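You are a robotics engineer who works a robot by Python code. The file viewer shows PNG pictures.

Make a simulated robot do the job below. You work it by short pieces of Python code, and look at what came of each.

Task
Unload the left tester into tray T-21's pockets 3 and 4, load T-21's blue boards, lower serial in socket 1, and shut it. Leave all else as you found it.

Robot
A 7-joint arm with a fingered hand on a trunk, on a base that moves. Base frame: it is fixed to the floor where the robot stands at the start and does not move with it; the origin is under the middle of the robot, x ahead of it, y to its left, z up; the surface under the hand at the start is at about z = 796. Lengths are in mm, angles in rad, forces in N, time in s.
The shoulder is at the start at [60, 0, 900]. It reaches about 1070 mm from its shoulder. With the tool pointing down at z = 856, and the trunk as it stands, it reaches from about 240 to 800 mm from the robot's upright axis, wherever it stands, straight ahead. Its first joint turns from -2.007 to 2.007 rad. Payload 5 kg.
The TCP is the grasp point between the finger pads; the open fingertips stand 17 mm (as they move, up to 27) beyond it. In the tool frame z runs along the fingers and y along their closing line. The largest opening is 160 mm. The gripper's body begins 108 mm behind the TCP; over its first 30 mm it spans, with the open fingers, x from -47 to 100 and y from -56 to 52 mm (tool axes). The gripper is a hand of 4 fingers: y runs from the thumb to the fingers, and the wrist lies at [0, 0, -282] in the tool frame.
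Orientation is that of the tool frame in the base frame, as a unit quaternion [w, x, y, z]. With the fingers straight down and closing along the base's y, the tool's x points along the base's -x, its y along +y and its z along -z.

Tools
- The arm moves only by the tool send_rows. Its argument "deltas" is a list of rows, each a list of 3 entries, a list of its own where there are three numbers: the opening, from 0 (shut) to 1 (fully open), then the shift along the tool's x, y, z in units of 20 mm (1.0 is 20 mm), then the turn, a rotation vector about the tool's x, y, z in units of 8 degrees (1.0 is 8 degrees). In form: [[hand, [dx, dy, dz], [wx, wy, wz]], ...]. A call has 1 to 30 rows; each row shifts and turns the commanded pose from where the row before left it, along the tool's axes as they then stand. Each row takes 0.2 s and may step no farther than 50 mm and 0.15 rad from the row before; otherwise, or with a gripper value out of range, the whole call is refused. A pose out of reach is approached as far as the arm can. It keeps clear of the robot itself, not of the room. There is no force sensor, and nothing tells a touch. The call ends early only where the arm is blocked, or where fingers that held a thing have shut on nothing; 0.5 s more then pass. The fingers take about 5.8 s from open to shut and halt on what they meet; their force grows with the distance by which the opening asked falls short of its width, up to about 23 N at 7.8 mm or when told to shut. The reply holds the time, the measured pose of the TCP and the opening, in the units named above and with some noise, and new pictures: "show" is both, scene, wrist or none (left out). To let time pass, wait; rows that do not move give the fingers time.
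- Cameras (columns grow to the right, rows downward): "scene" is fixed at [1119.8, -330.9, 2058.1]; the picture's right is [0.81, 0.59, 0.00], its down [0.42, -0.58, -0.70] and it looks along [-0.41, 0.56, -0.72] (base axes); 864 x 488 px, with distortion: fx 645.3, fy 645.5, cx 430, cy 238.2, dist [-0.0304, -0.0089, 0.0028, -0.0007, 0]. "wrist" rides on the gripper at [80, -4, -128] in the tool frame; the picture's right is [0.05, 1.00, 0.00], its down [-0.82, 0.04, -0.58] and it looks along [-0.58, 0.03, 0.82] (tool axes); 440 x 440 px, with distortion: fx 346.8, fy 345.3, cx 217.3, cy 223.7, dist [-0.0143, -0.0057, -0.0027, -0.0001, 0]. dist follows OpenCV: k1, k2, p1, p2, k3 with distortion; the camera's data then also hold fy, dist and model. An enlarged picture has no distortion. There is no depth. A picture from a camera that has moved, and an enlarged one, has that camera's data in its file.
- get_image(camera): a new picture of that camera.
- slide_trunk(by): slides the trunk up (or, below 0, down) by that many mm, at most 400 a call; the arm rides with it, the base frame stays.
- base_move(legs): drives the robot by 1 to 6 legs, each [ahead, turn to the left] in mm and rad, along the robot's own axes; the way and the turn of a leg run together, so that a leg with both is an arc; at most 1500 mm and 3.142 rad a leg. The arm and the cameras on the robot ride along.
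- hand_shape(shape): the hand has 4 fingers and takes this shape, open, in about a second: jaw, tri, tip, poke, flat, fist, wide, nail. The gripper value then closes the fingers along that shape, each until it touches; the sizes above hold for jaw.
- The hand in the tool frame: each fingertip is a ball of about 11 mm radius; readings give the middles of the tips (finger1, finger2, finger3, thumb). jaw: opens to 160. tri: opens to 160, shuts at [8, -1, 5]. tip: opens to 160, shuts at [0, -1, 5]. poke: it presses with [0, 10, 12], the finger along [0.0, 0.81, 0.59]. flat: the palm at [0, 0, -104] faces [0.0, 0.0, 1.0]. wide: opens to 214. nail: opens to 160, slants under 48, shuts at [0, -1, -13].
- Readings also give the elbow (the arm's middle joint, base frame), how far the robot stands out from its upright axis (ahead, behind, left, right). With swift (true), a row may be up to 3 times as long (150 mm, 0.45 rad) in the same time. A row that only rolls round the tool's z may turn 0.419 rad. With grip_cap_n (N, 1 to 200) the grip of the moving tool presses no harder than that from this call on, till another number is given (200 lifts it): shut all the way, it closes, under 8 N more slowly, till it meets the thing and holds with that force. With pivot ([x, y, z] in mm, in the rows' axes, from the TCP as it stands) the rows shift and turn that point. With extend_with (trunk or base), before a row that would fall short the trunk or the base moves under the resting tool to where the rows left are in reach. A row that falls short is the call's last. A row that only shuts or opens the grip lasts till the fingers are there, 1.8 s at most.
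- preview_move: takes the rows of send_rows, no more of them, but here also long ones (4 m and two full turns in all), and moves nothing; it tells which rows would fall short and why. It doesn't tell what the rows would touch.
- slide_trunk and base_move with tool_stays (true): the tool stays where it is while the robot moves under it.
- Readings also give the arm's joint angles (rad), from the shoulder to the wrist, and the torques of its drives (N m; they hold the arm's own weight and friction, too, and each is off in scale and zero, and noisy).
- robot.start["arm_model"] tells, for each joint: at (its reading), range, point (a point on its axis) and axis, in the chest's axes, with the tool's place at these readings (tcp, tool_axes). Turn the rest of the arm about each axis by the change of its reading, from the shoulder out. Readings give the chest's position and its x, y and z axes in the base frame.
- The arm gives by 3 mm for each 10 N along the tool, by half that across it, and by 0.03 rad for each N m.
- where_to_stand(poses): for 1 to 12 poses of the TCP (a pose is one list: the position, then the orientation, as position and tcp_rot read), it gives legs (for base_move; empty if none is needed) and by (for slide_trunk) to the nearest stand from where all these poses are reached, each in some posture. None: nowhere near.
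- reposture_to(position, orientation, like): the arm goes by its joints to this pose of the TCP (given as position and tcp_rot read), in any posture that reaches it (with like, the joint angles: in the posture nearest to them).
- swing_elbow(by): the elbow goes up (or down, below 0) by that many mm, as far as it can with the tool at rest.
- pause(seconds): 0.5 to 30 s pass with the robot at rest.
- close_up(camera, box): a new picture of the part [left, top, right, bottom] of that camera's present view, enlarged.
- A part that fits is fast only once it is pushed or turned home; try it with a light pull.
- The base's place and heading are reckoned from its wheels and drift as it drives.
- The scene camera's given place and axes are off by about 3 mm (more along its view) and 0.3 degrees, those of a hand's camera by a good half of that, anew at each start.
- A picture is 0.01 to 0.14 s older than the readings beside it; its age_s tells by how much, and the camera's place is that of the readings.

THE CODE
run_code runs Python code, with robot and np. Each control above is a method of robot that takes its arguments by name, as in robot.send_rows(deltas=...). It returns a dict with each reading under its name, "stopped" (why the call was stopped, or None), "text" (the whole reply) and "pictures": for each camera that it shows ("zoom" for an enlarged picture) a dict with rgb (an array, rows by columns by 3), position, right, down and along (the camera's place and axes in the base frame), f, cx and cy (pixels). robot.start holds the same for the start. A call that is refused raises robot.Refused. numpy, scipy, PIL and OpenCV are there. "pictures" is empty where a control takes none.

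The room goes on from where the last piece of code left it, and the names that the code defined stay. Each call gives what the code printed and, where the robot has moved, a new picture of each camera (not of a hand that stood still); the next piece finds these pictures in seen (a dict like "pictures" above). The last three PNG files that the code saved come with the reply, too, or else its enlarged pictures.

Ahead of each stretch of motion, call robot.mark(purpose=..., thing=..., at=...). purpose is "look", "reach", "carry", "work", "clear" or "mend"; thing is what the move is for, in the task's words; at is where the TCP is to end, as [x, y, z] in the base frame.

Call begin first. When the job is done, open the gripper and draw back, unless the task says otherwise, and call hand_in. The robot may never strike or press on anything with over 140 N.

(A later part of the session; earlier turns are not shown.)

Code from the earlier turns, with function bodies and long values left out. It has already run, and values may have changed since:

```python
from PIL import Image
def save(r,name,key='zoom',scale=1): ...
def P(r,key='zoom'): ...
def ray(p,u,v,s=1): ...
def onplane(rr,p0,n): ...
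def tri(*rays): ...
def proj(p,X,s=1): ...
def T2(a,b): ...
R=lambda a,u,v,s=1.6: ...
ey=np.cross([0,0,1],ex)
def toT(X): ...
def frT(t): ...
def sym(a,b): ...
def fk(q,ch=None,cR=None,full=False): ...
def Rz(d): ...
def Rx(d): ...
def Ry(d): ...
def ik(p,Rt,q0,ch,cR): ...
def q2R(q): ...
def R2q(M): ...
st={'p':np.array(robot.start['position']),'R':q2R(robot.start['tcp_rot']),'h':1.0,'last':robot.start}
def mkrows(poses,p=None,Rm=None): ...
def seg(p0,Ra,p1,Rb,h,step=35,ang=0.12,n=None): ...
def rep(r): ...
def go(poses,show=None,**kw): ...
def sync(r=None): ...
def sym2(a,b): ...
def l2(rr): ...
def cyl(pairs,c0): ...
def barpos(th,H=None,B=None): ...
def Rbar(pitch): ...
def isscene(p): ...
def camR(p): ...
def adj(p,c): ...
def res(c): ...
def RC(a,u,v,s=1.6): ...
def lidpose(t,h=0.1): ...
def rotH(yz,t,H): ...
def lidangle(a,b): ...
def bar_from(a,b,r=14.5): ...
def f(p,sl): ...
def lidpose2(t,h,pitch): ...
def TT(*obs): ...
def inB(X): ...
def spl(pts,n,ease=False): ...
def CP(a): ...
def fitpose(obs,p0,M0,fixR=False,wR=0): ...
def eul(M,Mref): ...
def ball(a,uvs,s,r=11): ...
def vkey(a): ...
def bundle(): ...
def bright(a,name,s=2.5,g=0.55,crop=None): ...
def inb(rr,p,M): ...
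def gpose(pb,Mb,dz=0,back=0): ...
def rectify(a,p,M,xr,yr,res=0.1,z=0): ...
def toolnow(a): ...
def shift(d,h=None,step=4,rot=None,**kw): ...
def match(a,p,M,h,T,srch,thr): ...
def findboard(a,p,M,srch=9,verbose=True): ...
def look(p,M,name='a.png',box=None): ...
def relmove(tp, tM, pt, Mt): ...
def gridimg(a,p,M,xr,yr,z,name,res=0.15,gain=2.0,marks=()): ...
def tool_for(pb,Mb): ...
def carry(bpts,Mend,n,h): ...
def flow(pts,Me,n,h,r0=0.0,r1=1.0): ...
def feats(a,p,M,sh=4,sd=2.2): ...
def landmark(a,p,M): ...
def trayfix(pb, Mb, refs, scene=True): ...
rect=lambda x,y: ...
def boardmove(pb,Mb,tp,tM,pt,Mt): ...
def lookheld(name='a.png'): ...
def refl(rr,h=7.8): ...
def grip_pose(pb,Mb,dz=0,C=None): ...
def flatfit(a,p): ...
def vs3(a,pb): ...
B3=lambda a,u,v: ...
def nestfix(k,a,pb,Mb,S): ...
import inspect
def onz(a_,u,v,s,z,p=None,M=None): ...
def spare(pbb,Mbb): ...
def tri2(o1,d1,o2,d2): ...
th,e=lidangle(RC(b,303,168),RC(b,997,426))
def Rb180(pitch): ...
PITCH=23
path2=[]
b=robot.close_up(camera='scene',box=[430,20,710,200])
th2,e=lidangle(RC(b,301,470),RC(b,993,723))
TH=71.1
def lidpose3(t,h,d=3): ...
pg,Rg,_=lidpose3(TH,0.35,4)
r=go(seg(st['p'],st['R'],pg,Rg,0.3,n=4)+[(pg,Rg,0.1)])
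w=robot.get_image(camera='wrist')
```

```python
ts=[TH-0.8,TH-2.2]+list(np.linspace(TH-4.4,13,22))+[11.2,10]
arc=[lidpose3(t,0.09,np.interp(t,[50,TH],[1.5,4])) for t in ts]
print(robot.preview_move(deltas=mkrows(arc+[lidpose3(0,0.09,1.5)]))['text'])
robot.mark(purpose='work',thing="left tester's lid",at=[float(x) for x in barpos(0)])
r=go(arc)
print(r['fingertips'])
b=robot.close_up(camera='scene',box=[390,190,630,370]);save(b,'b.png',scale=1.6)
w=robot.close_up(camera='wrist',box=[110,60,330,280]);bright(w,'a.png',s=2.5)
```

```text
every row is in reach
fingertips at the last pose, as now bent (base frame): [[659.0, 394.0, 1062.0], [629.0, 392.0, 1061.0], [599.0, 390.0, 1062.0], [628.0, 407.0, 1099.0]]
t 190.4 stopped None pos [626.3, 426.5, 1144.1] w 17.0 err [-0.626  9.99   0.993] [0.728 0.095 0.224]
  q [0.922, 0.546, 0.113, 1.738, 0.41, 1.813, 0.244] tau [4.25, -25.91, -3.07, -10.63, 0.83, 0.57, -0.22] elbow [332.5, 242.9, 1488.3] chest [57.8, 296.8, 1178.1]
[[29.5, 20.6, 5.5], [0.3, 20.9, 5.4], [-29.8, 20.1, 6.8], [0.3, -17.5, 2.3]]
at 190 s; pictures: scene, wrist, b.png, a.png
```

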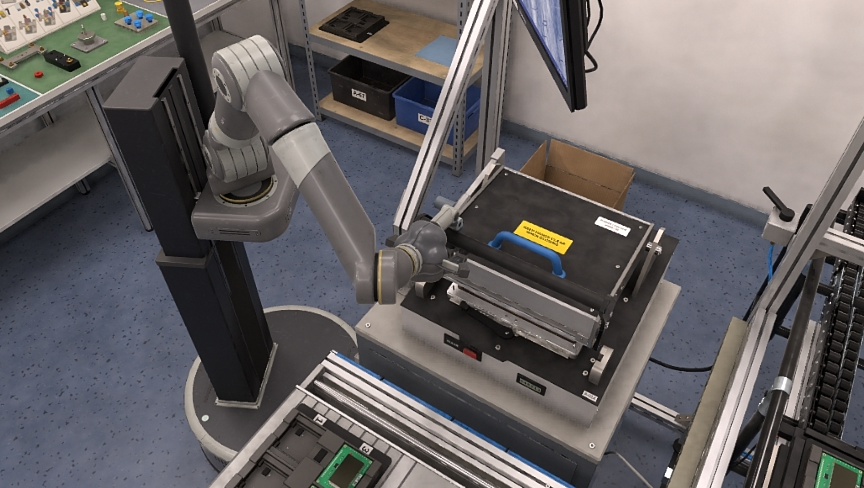

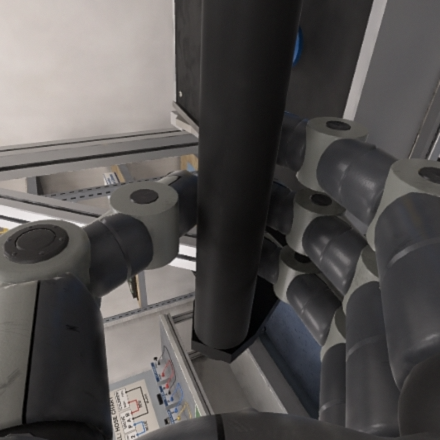

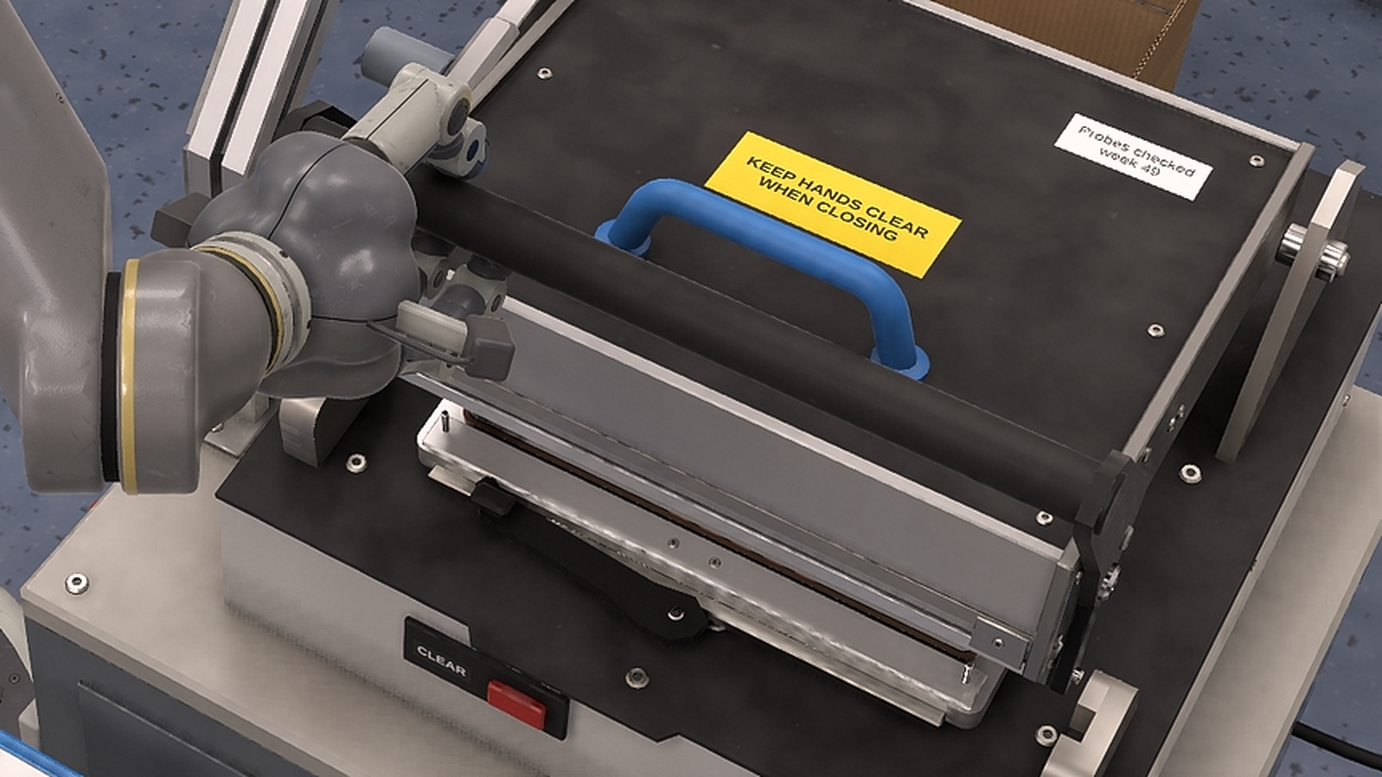

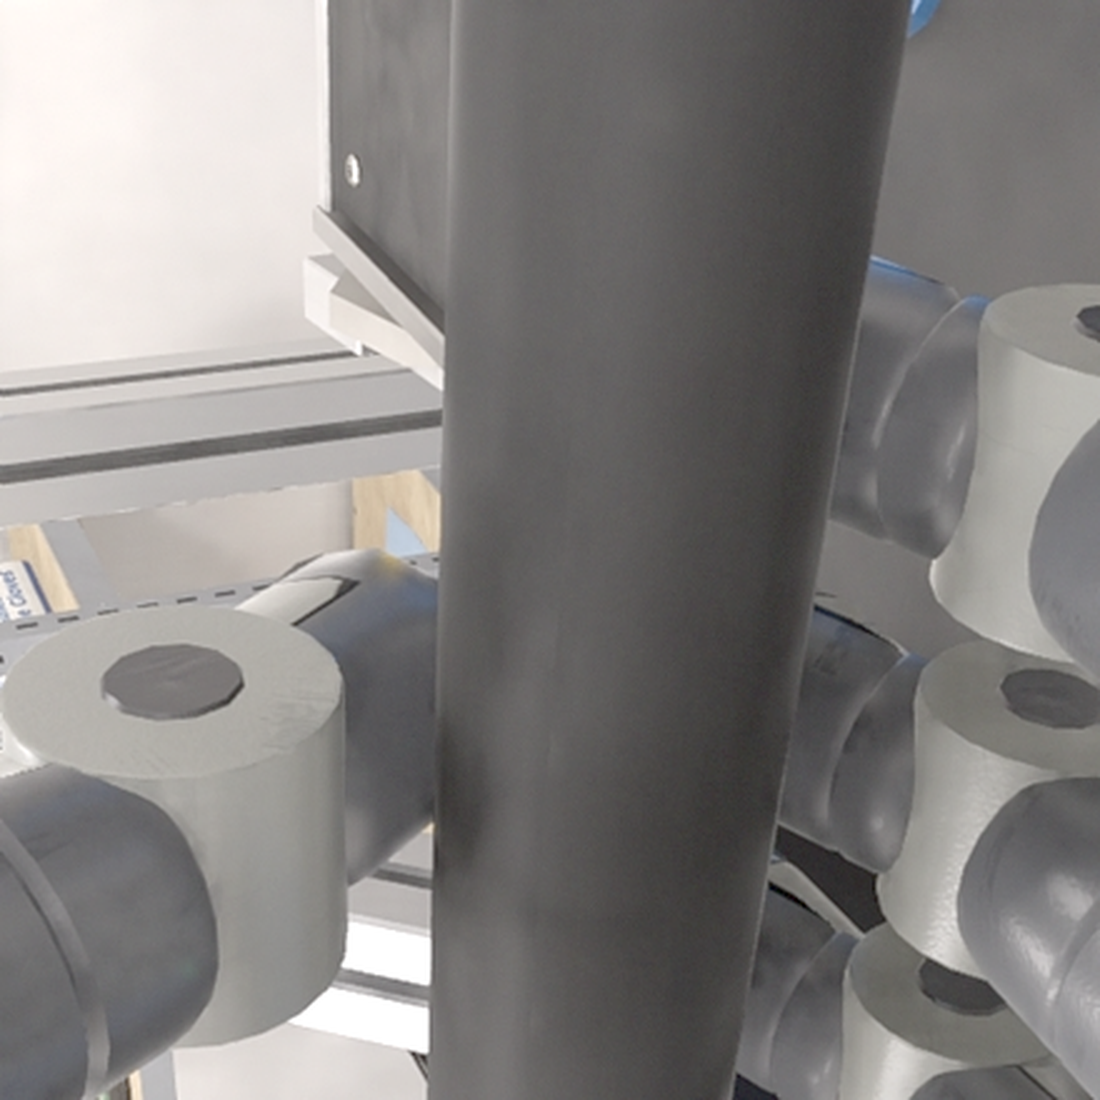

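```python
t3,e=lidangle(None,RC(b,998,642));print(t3,e,toT(barpos(t3)))
for v,(l,rr) in {200:(446,877),500:(440,829),1000:(430,748)}.items():
    print(bar_from(RC(w,l,v,2.5),RC(w,rr,v,2.5)),bar_from(ray(P(w),l,v,2.5),ray(P(w),rr,v,2.5)))
print(toT(r['position']),toT(st['p']))
print([ (n,P(globals()[n])['f']) for n in ['z4','z5','z6','z7','z8','z9','z10','w1','w2','w3','w4','w5']])
b0=robot.close_up(camera='scene',box=[390,210,550,370]);print(lidangle(RC(b0,531,361),RC(b0,1216,692)),lidangle(None,RC(b0,1216,692)))
```

```text
10.120593595628607 0.9293480531532907 [-120.      13.705 1145.373]
[  12.574 1143.601] [  13.748 1141.199]
[  12.44 1143.6 ] [  13.646 1141.196]
[  12.477 1143.452] [  13.756 1141.046]
[-119.933   24.319 1144.1  ] [-119.997   14.31  1143.107]
[('z4', 2712.6), ('z5', 2771.3), ('z6', 1921.2), ('z7', 1201.1), ('z8', 1552.3), ('z9', 957.6), ('z10', 1193.8), ('w1', 1513.4), ('w2', 1510.8), ('w3', 923.2), ('w4', 833.9), ('w5', 750.2)]
(np.float64(0.7973035588532819), np.float64(0.7497626664196559)) (np.float64(0.8311576639365772), np.float64(0.7244100243216849))
at 190 s; pictures: 324_zoom.png
```

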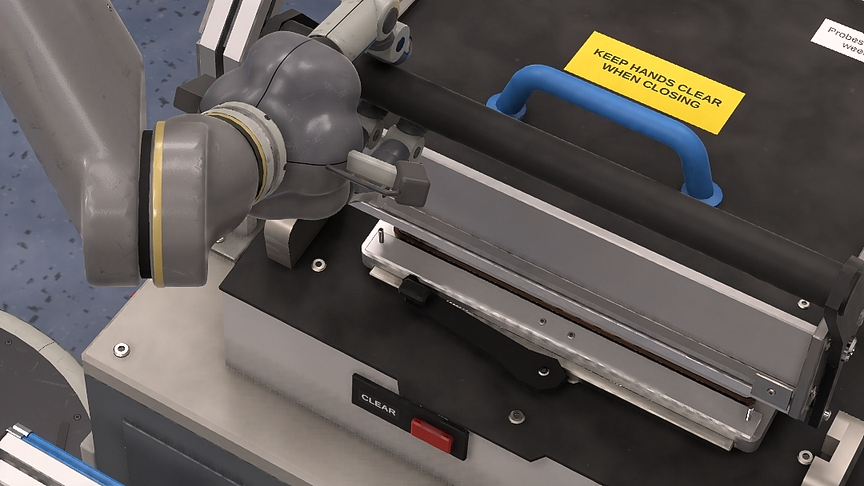

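```python
ts=[8.5,6.8,5,3.4,2.1,1.1,0.4,-0.1]
arc=[(barpos(t)+ey*np.interp(t,[5,9.5],[10,3]),lidpose3(t,0)[1],0.09) for t in ts]
r=go(arc)
print(r['fingertips'],toT(r['position']))
b=robot.close_up(camera='scene',box=[390,210,550,370]);save(b,'b.png',scale=1.6)
w=robot.close_up(camera='wrist',box=[110,60,330,280]);bright(w,'a.png',s=2.5)
```

```text
t 192.5 stopped None pos [627.0, 407.6, 1083.5] w 16.4 err [-0.747  3.026  0.83 ] [0.575 0.226 0.028]
  q [0.93, 0.648, 0.093, 1.74, 0.421, 1.747, 0.18] tau [-0.6, -26.0, 1.52, -8.36, 1.52, 1.58, -0.27] elbow [352.8, 233.0, 1464.1] chest [57.8, 295.5, 1178.4]
[[30.1, 18.7, 7.1], [-0.5, 19.5, 6.3], [-29.3, 19.2, 6.6], [0.1, -16.8, 3.1]] [-120.537    5.416 1083.5  ]
at 192 s; pictures: scene, wrist, b.png, a.png
```

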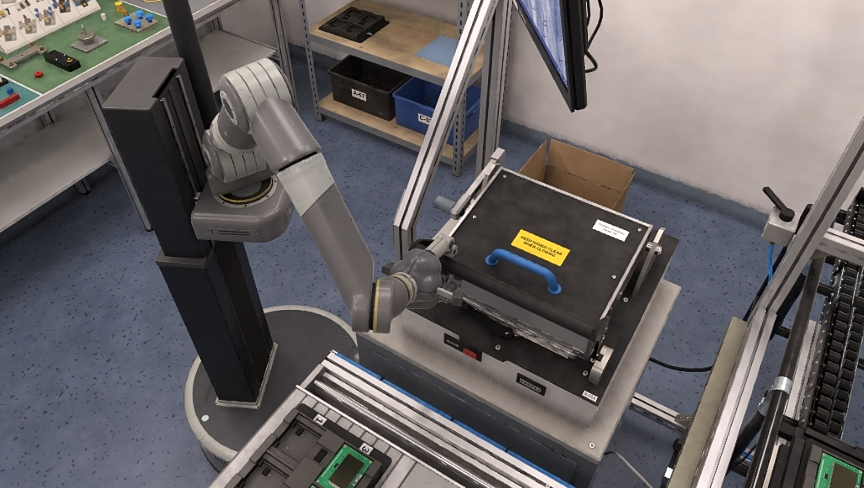

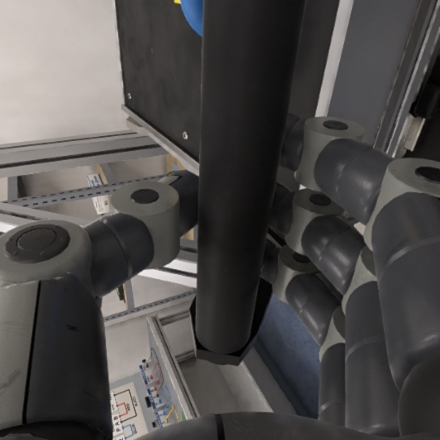

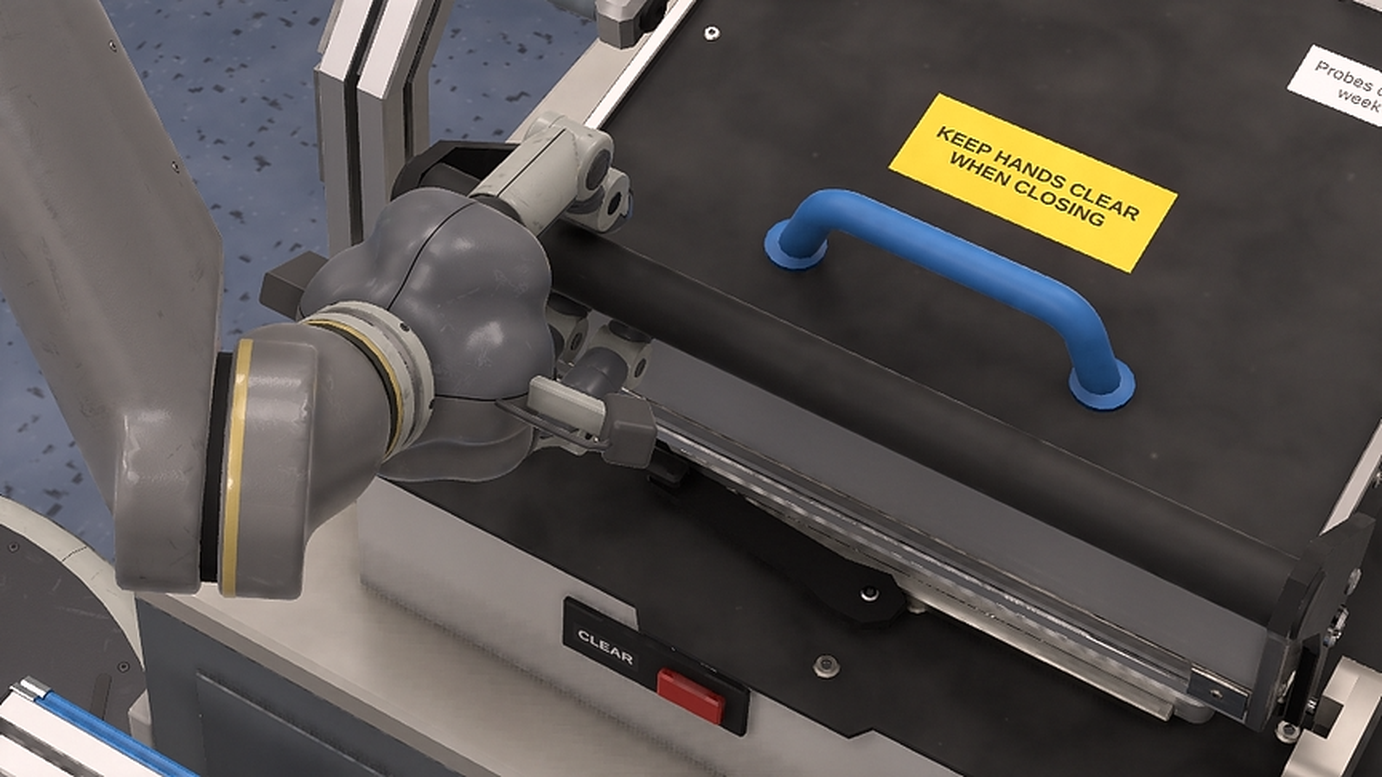

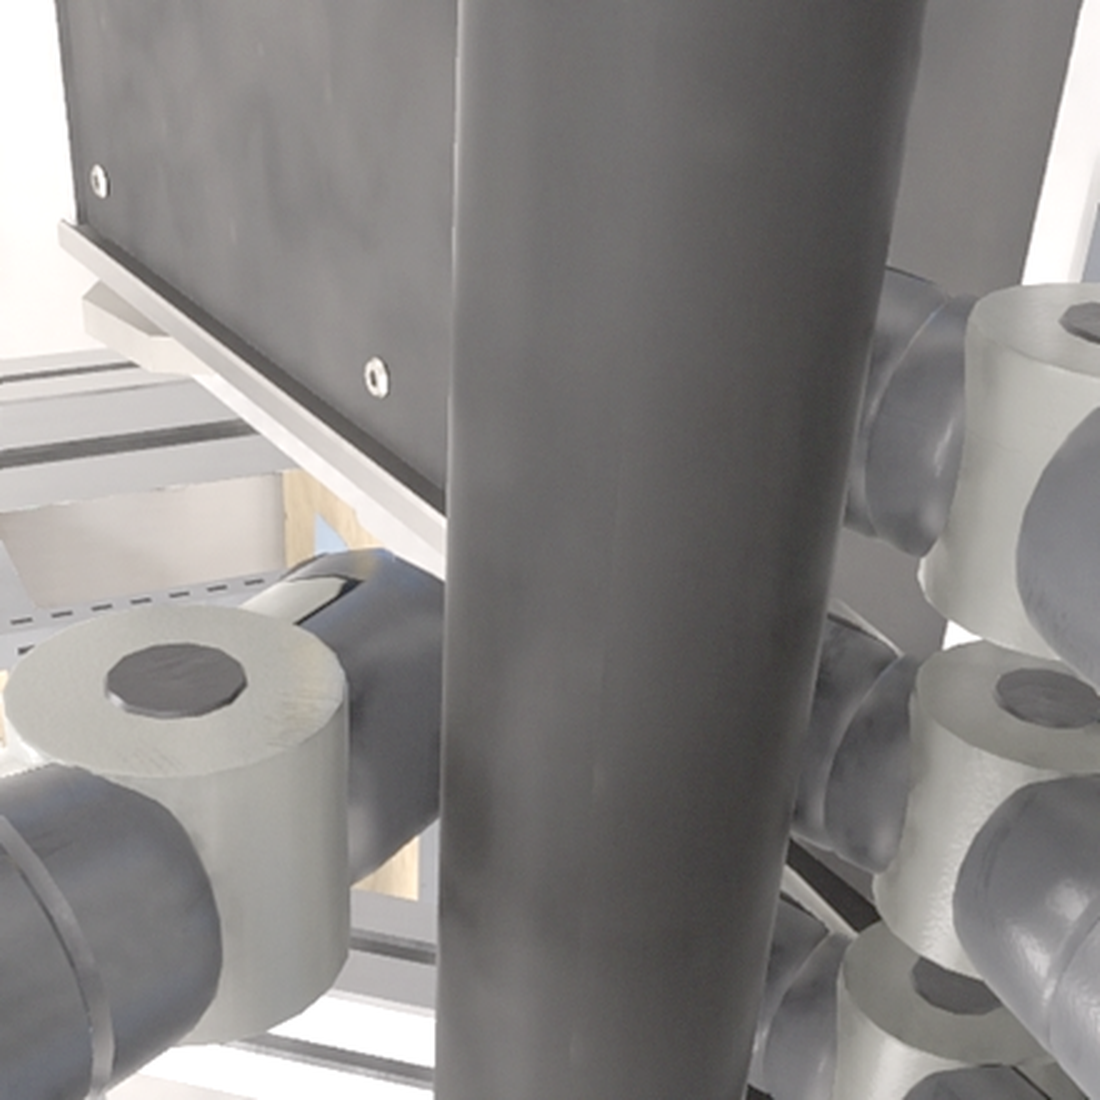

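```python
Rc=st['R'];p0=st['p'].copy();p1=p0-Rc[:,2]*150
print(robot.preview_move(deltas=mkrows([(p1,Rc,0.35)]))['text'])
robot.mark(purpose='clear',thing="left tester's lid bar",at=[float(x) for x in p1])
r=go([(p0,Rc,0.32)]+[(p0+(p1-p0)*s,Rc,0.32 if s<0.3 else 0.5) for s in [0.05,0.16,0.33,0.53,0.73,0.9,1.0]])
b=robot.close_up(camera='scene',box=[390,210,550,370]);save(b,'a.png',scale=1.6)
c=robot.close_up(camera='scene',box=[210,370,430,488]);bright(c,'b.png',s=1.6)
f=robot.get_image(camera='scene')
I0=robot.start['pictures']['scene']['rgb'];I1=f['pictures']['scene']['rgb']
Image.fromarray(np.vstack([I0,I1]).astype('uint8')).resize((1210,1366),Image.LANCZOS).save('c.png')
```

```text
every row is in reach
fingertips at the last pose, as now bent (base frame): [[667.0, 270.0, 1129.0], [637.0, 266.0, 1128.0], [607.0, 266.0, 1129.0], [636.0, 280.0, 1163.0]]
t 195.2 stopped None pos [636.9, 268.6, 1149.0] w 79.3 err [ 0.335 -1.444  0.575] [ 0.323  0.12  -0.032]
  q [1.136, 0.691, 0.105, 1.457, 0.087, 2.131, 0.087] tau [-2.15, -26.45, 3.1, -8.05, 1.2, 1.57, -0.31] elbow [339.7, 176.9, 1451.8] chest [57.7, 295.2, 1178.4]
at 195 s; pictures: scene, wrist, a.png, b.png, c.png
```

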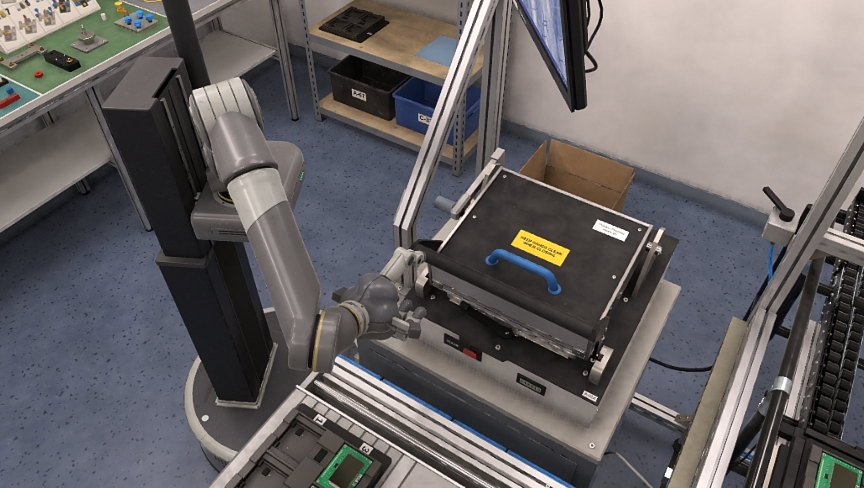

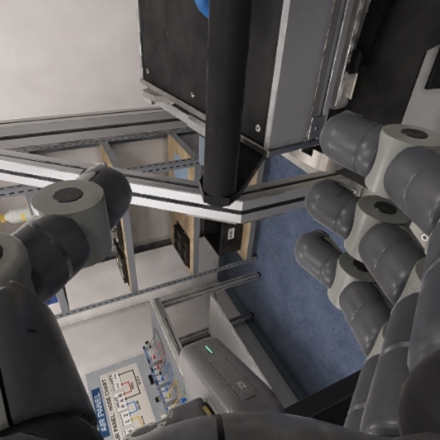

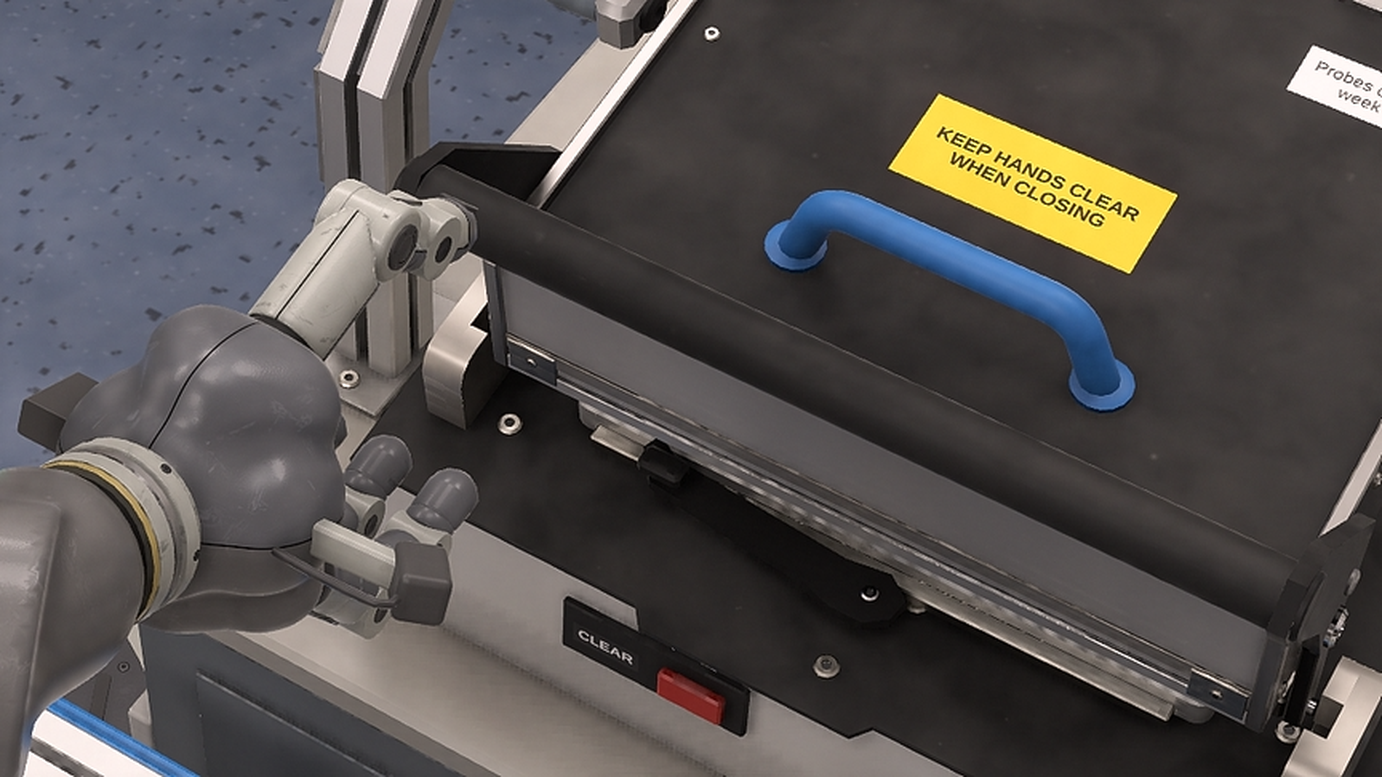

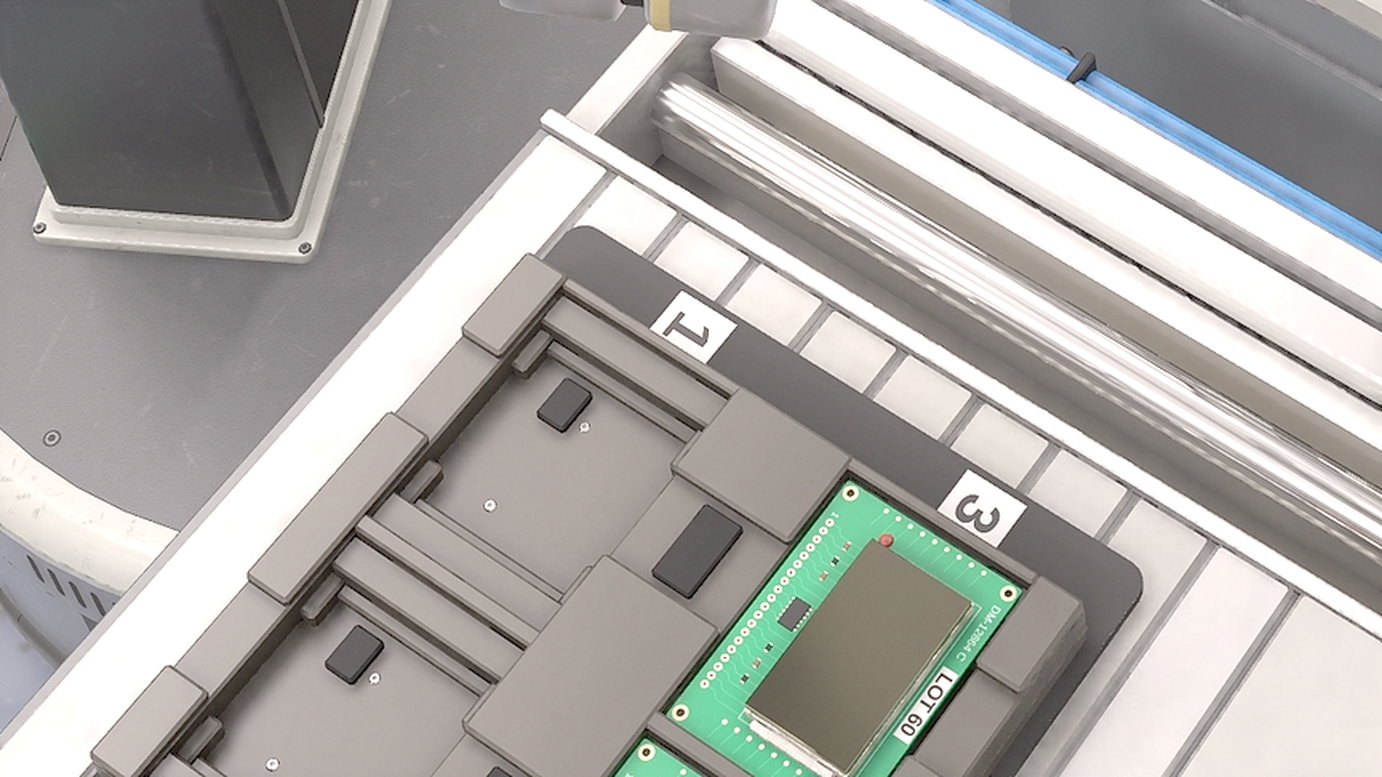

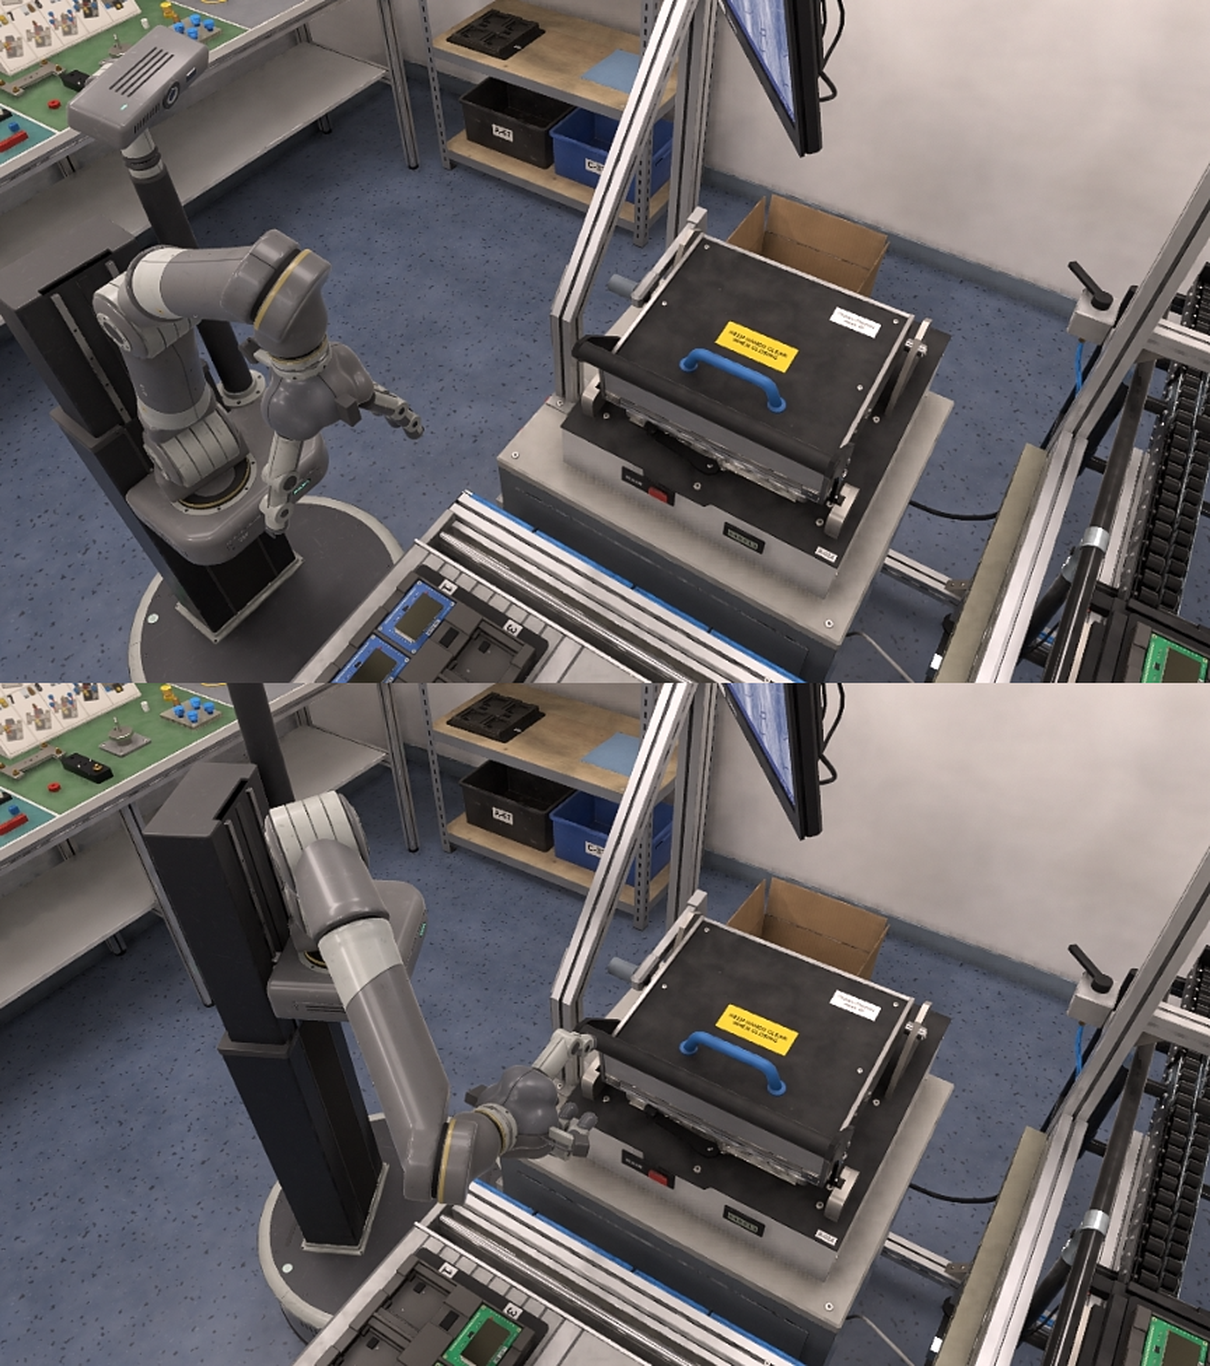

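Request:
hand_in()

```text
Handed in.
```

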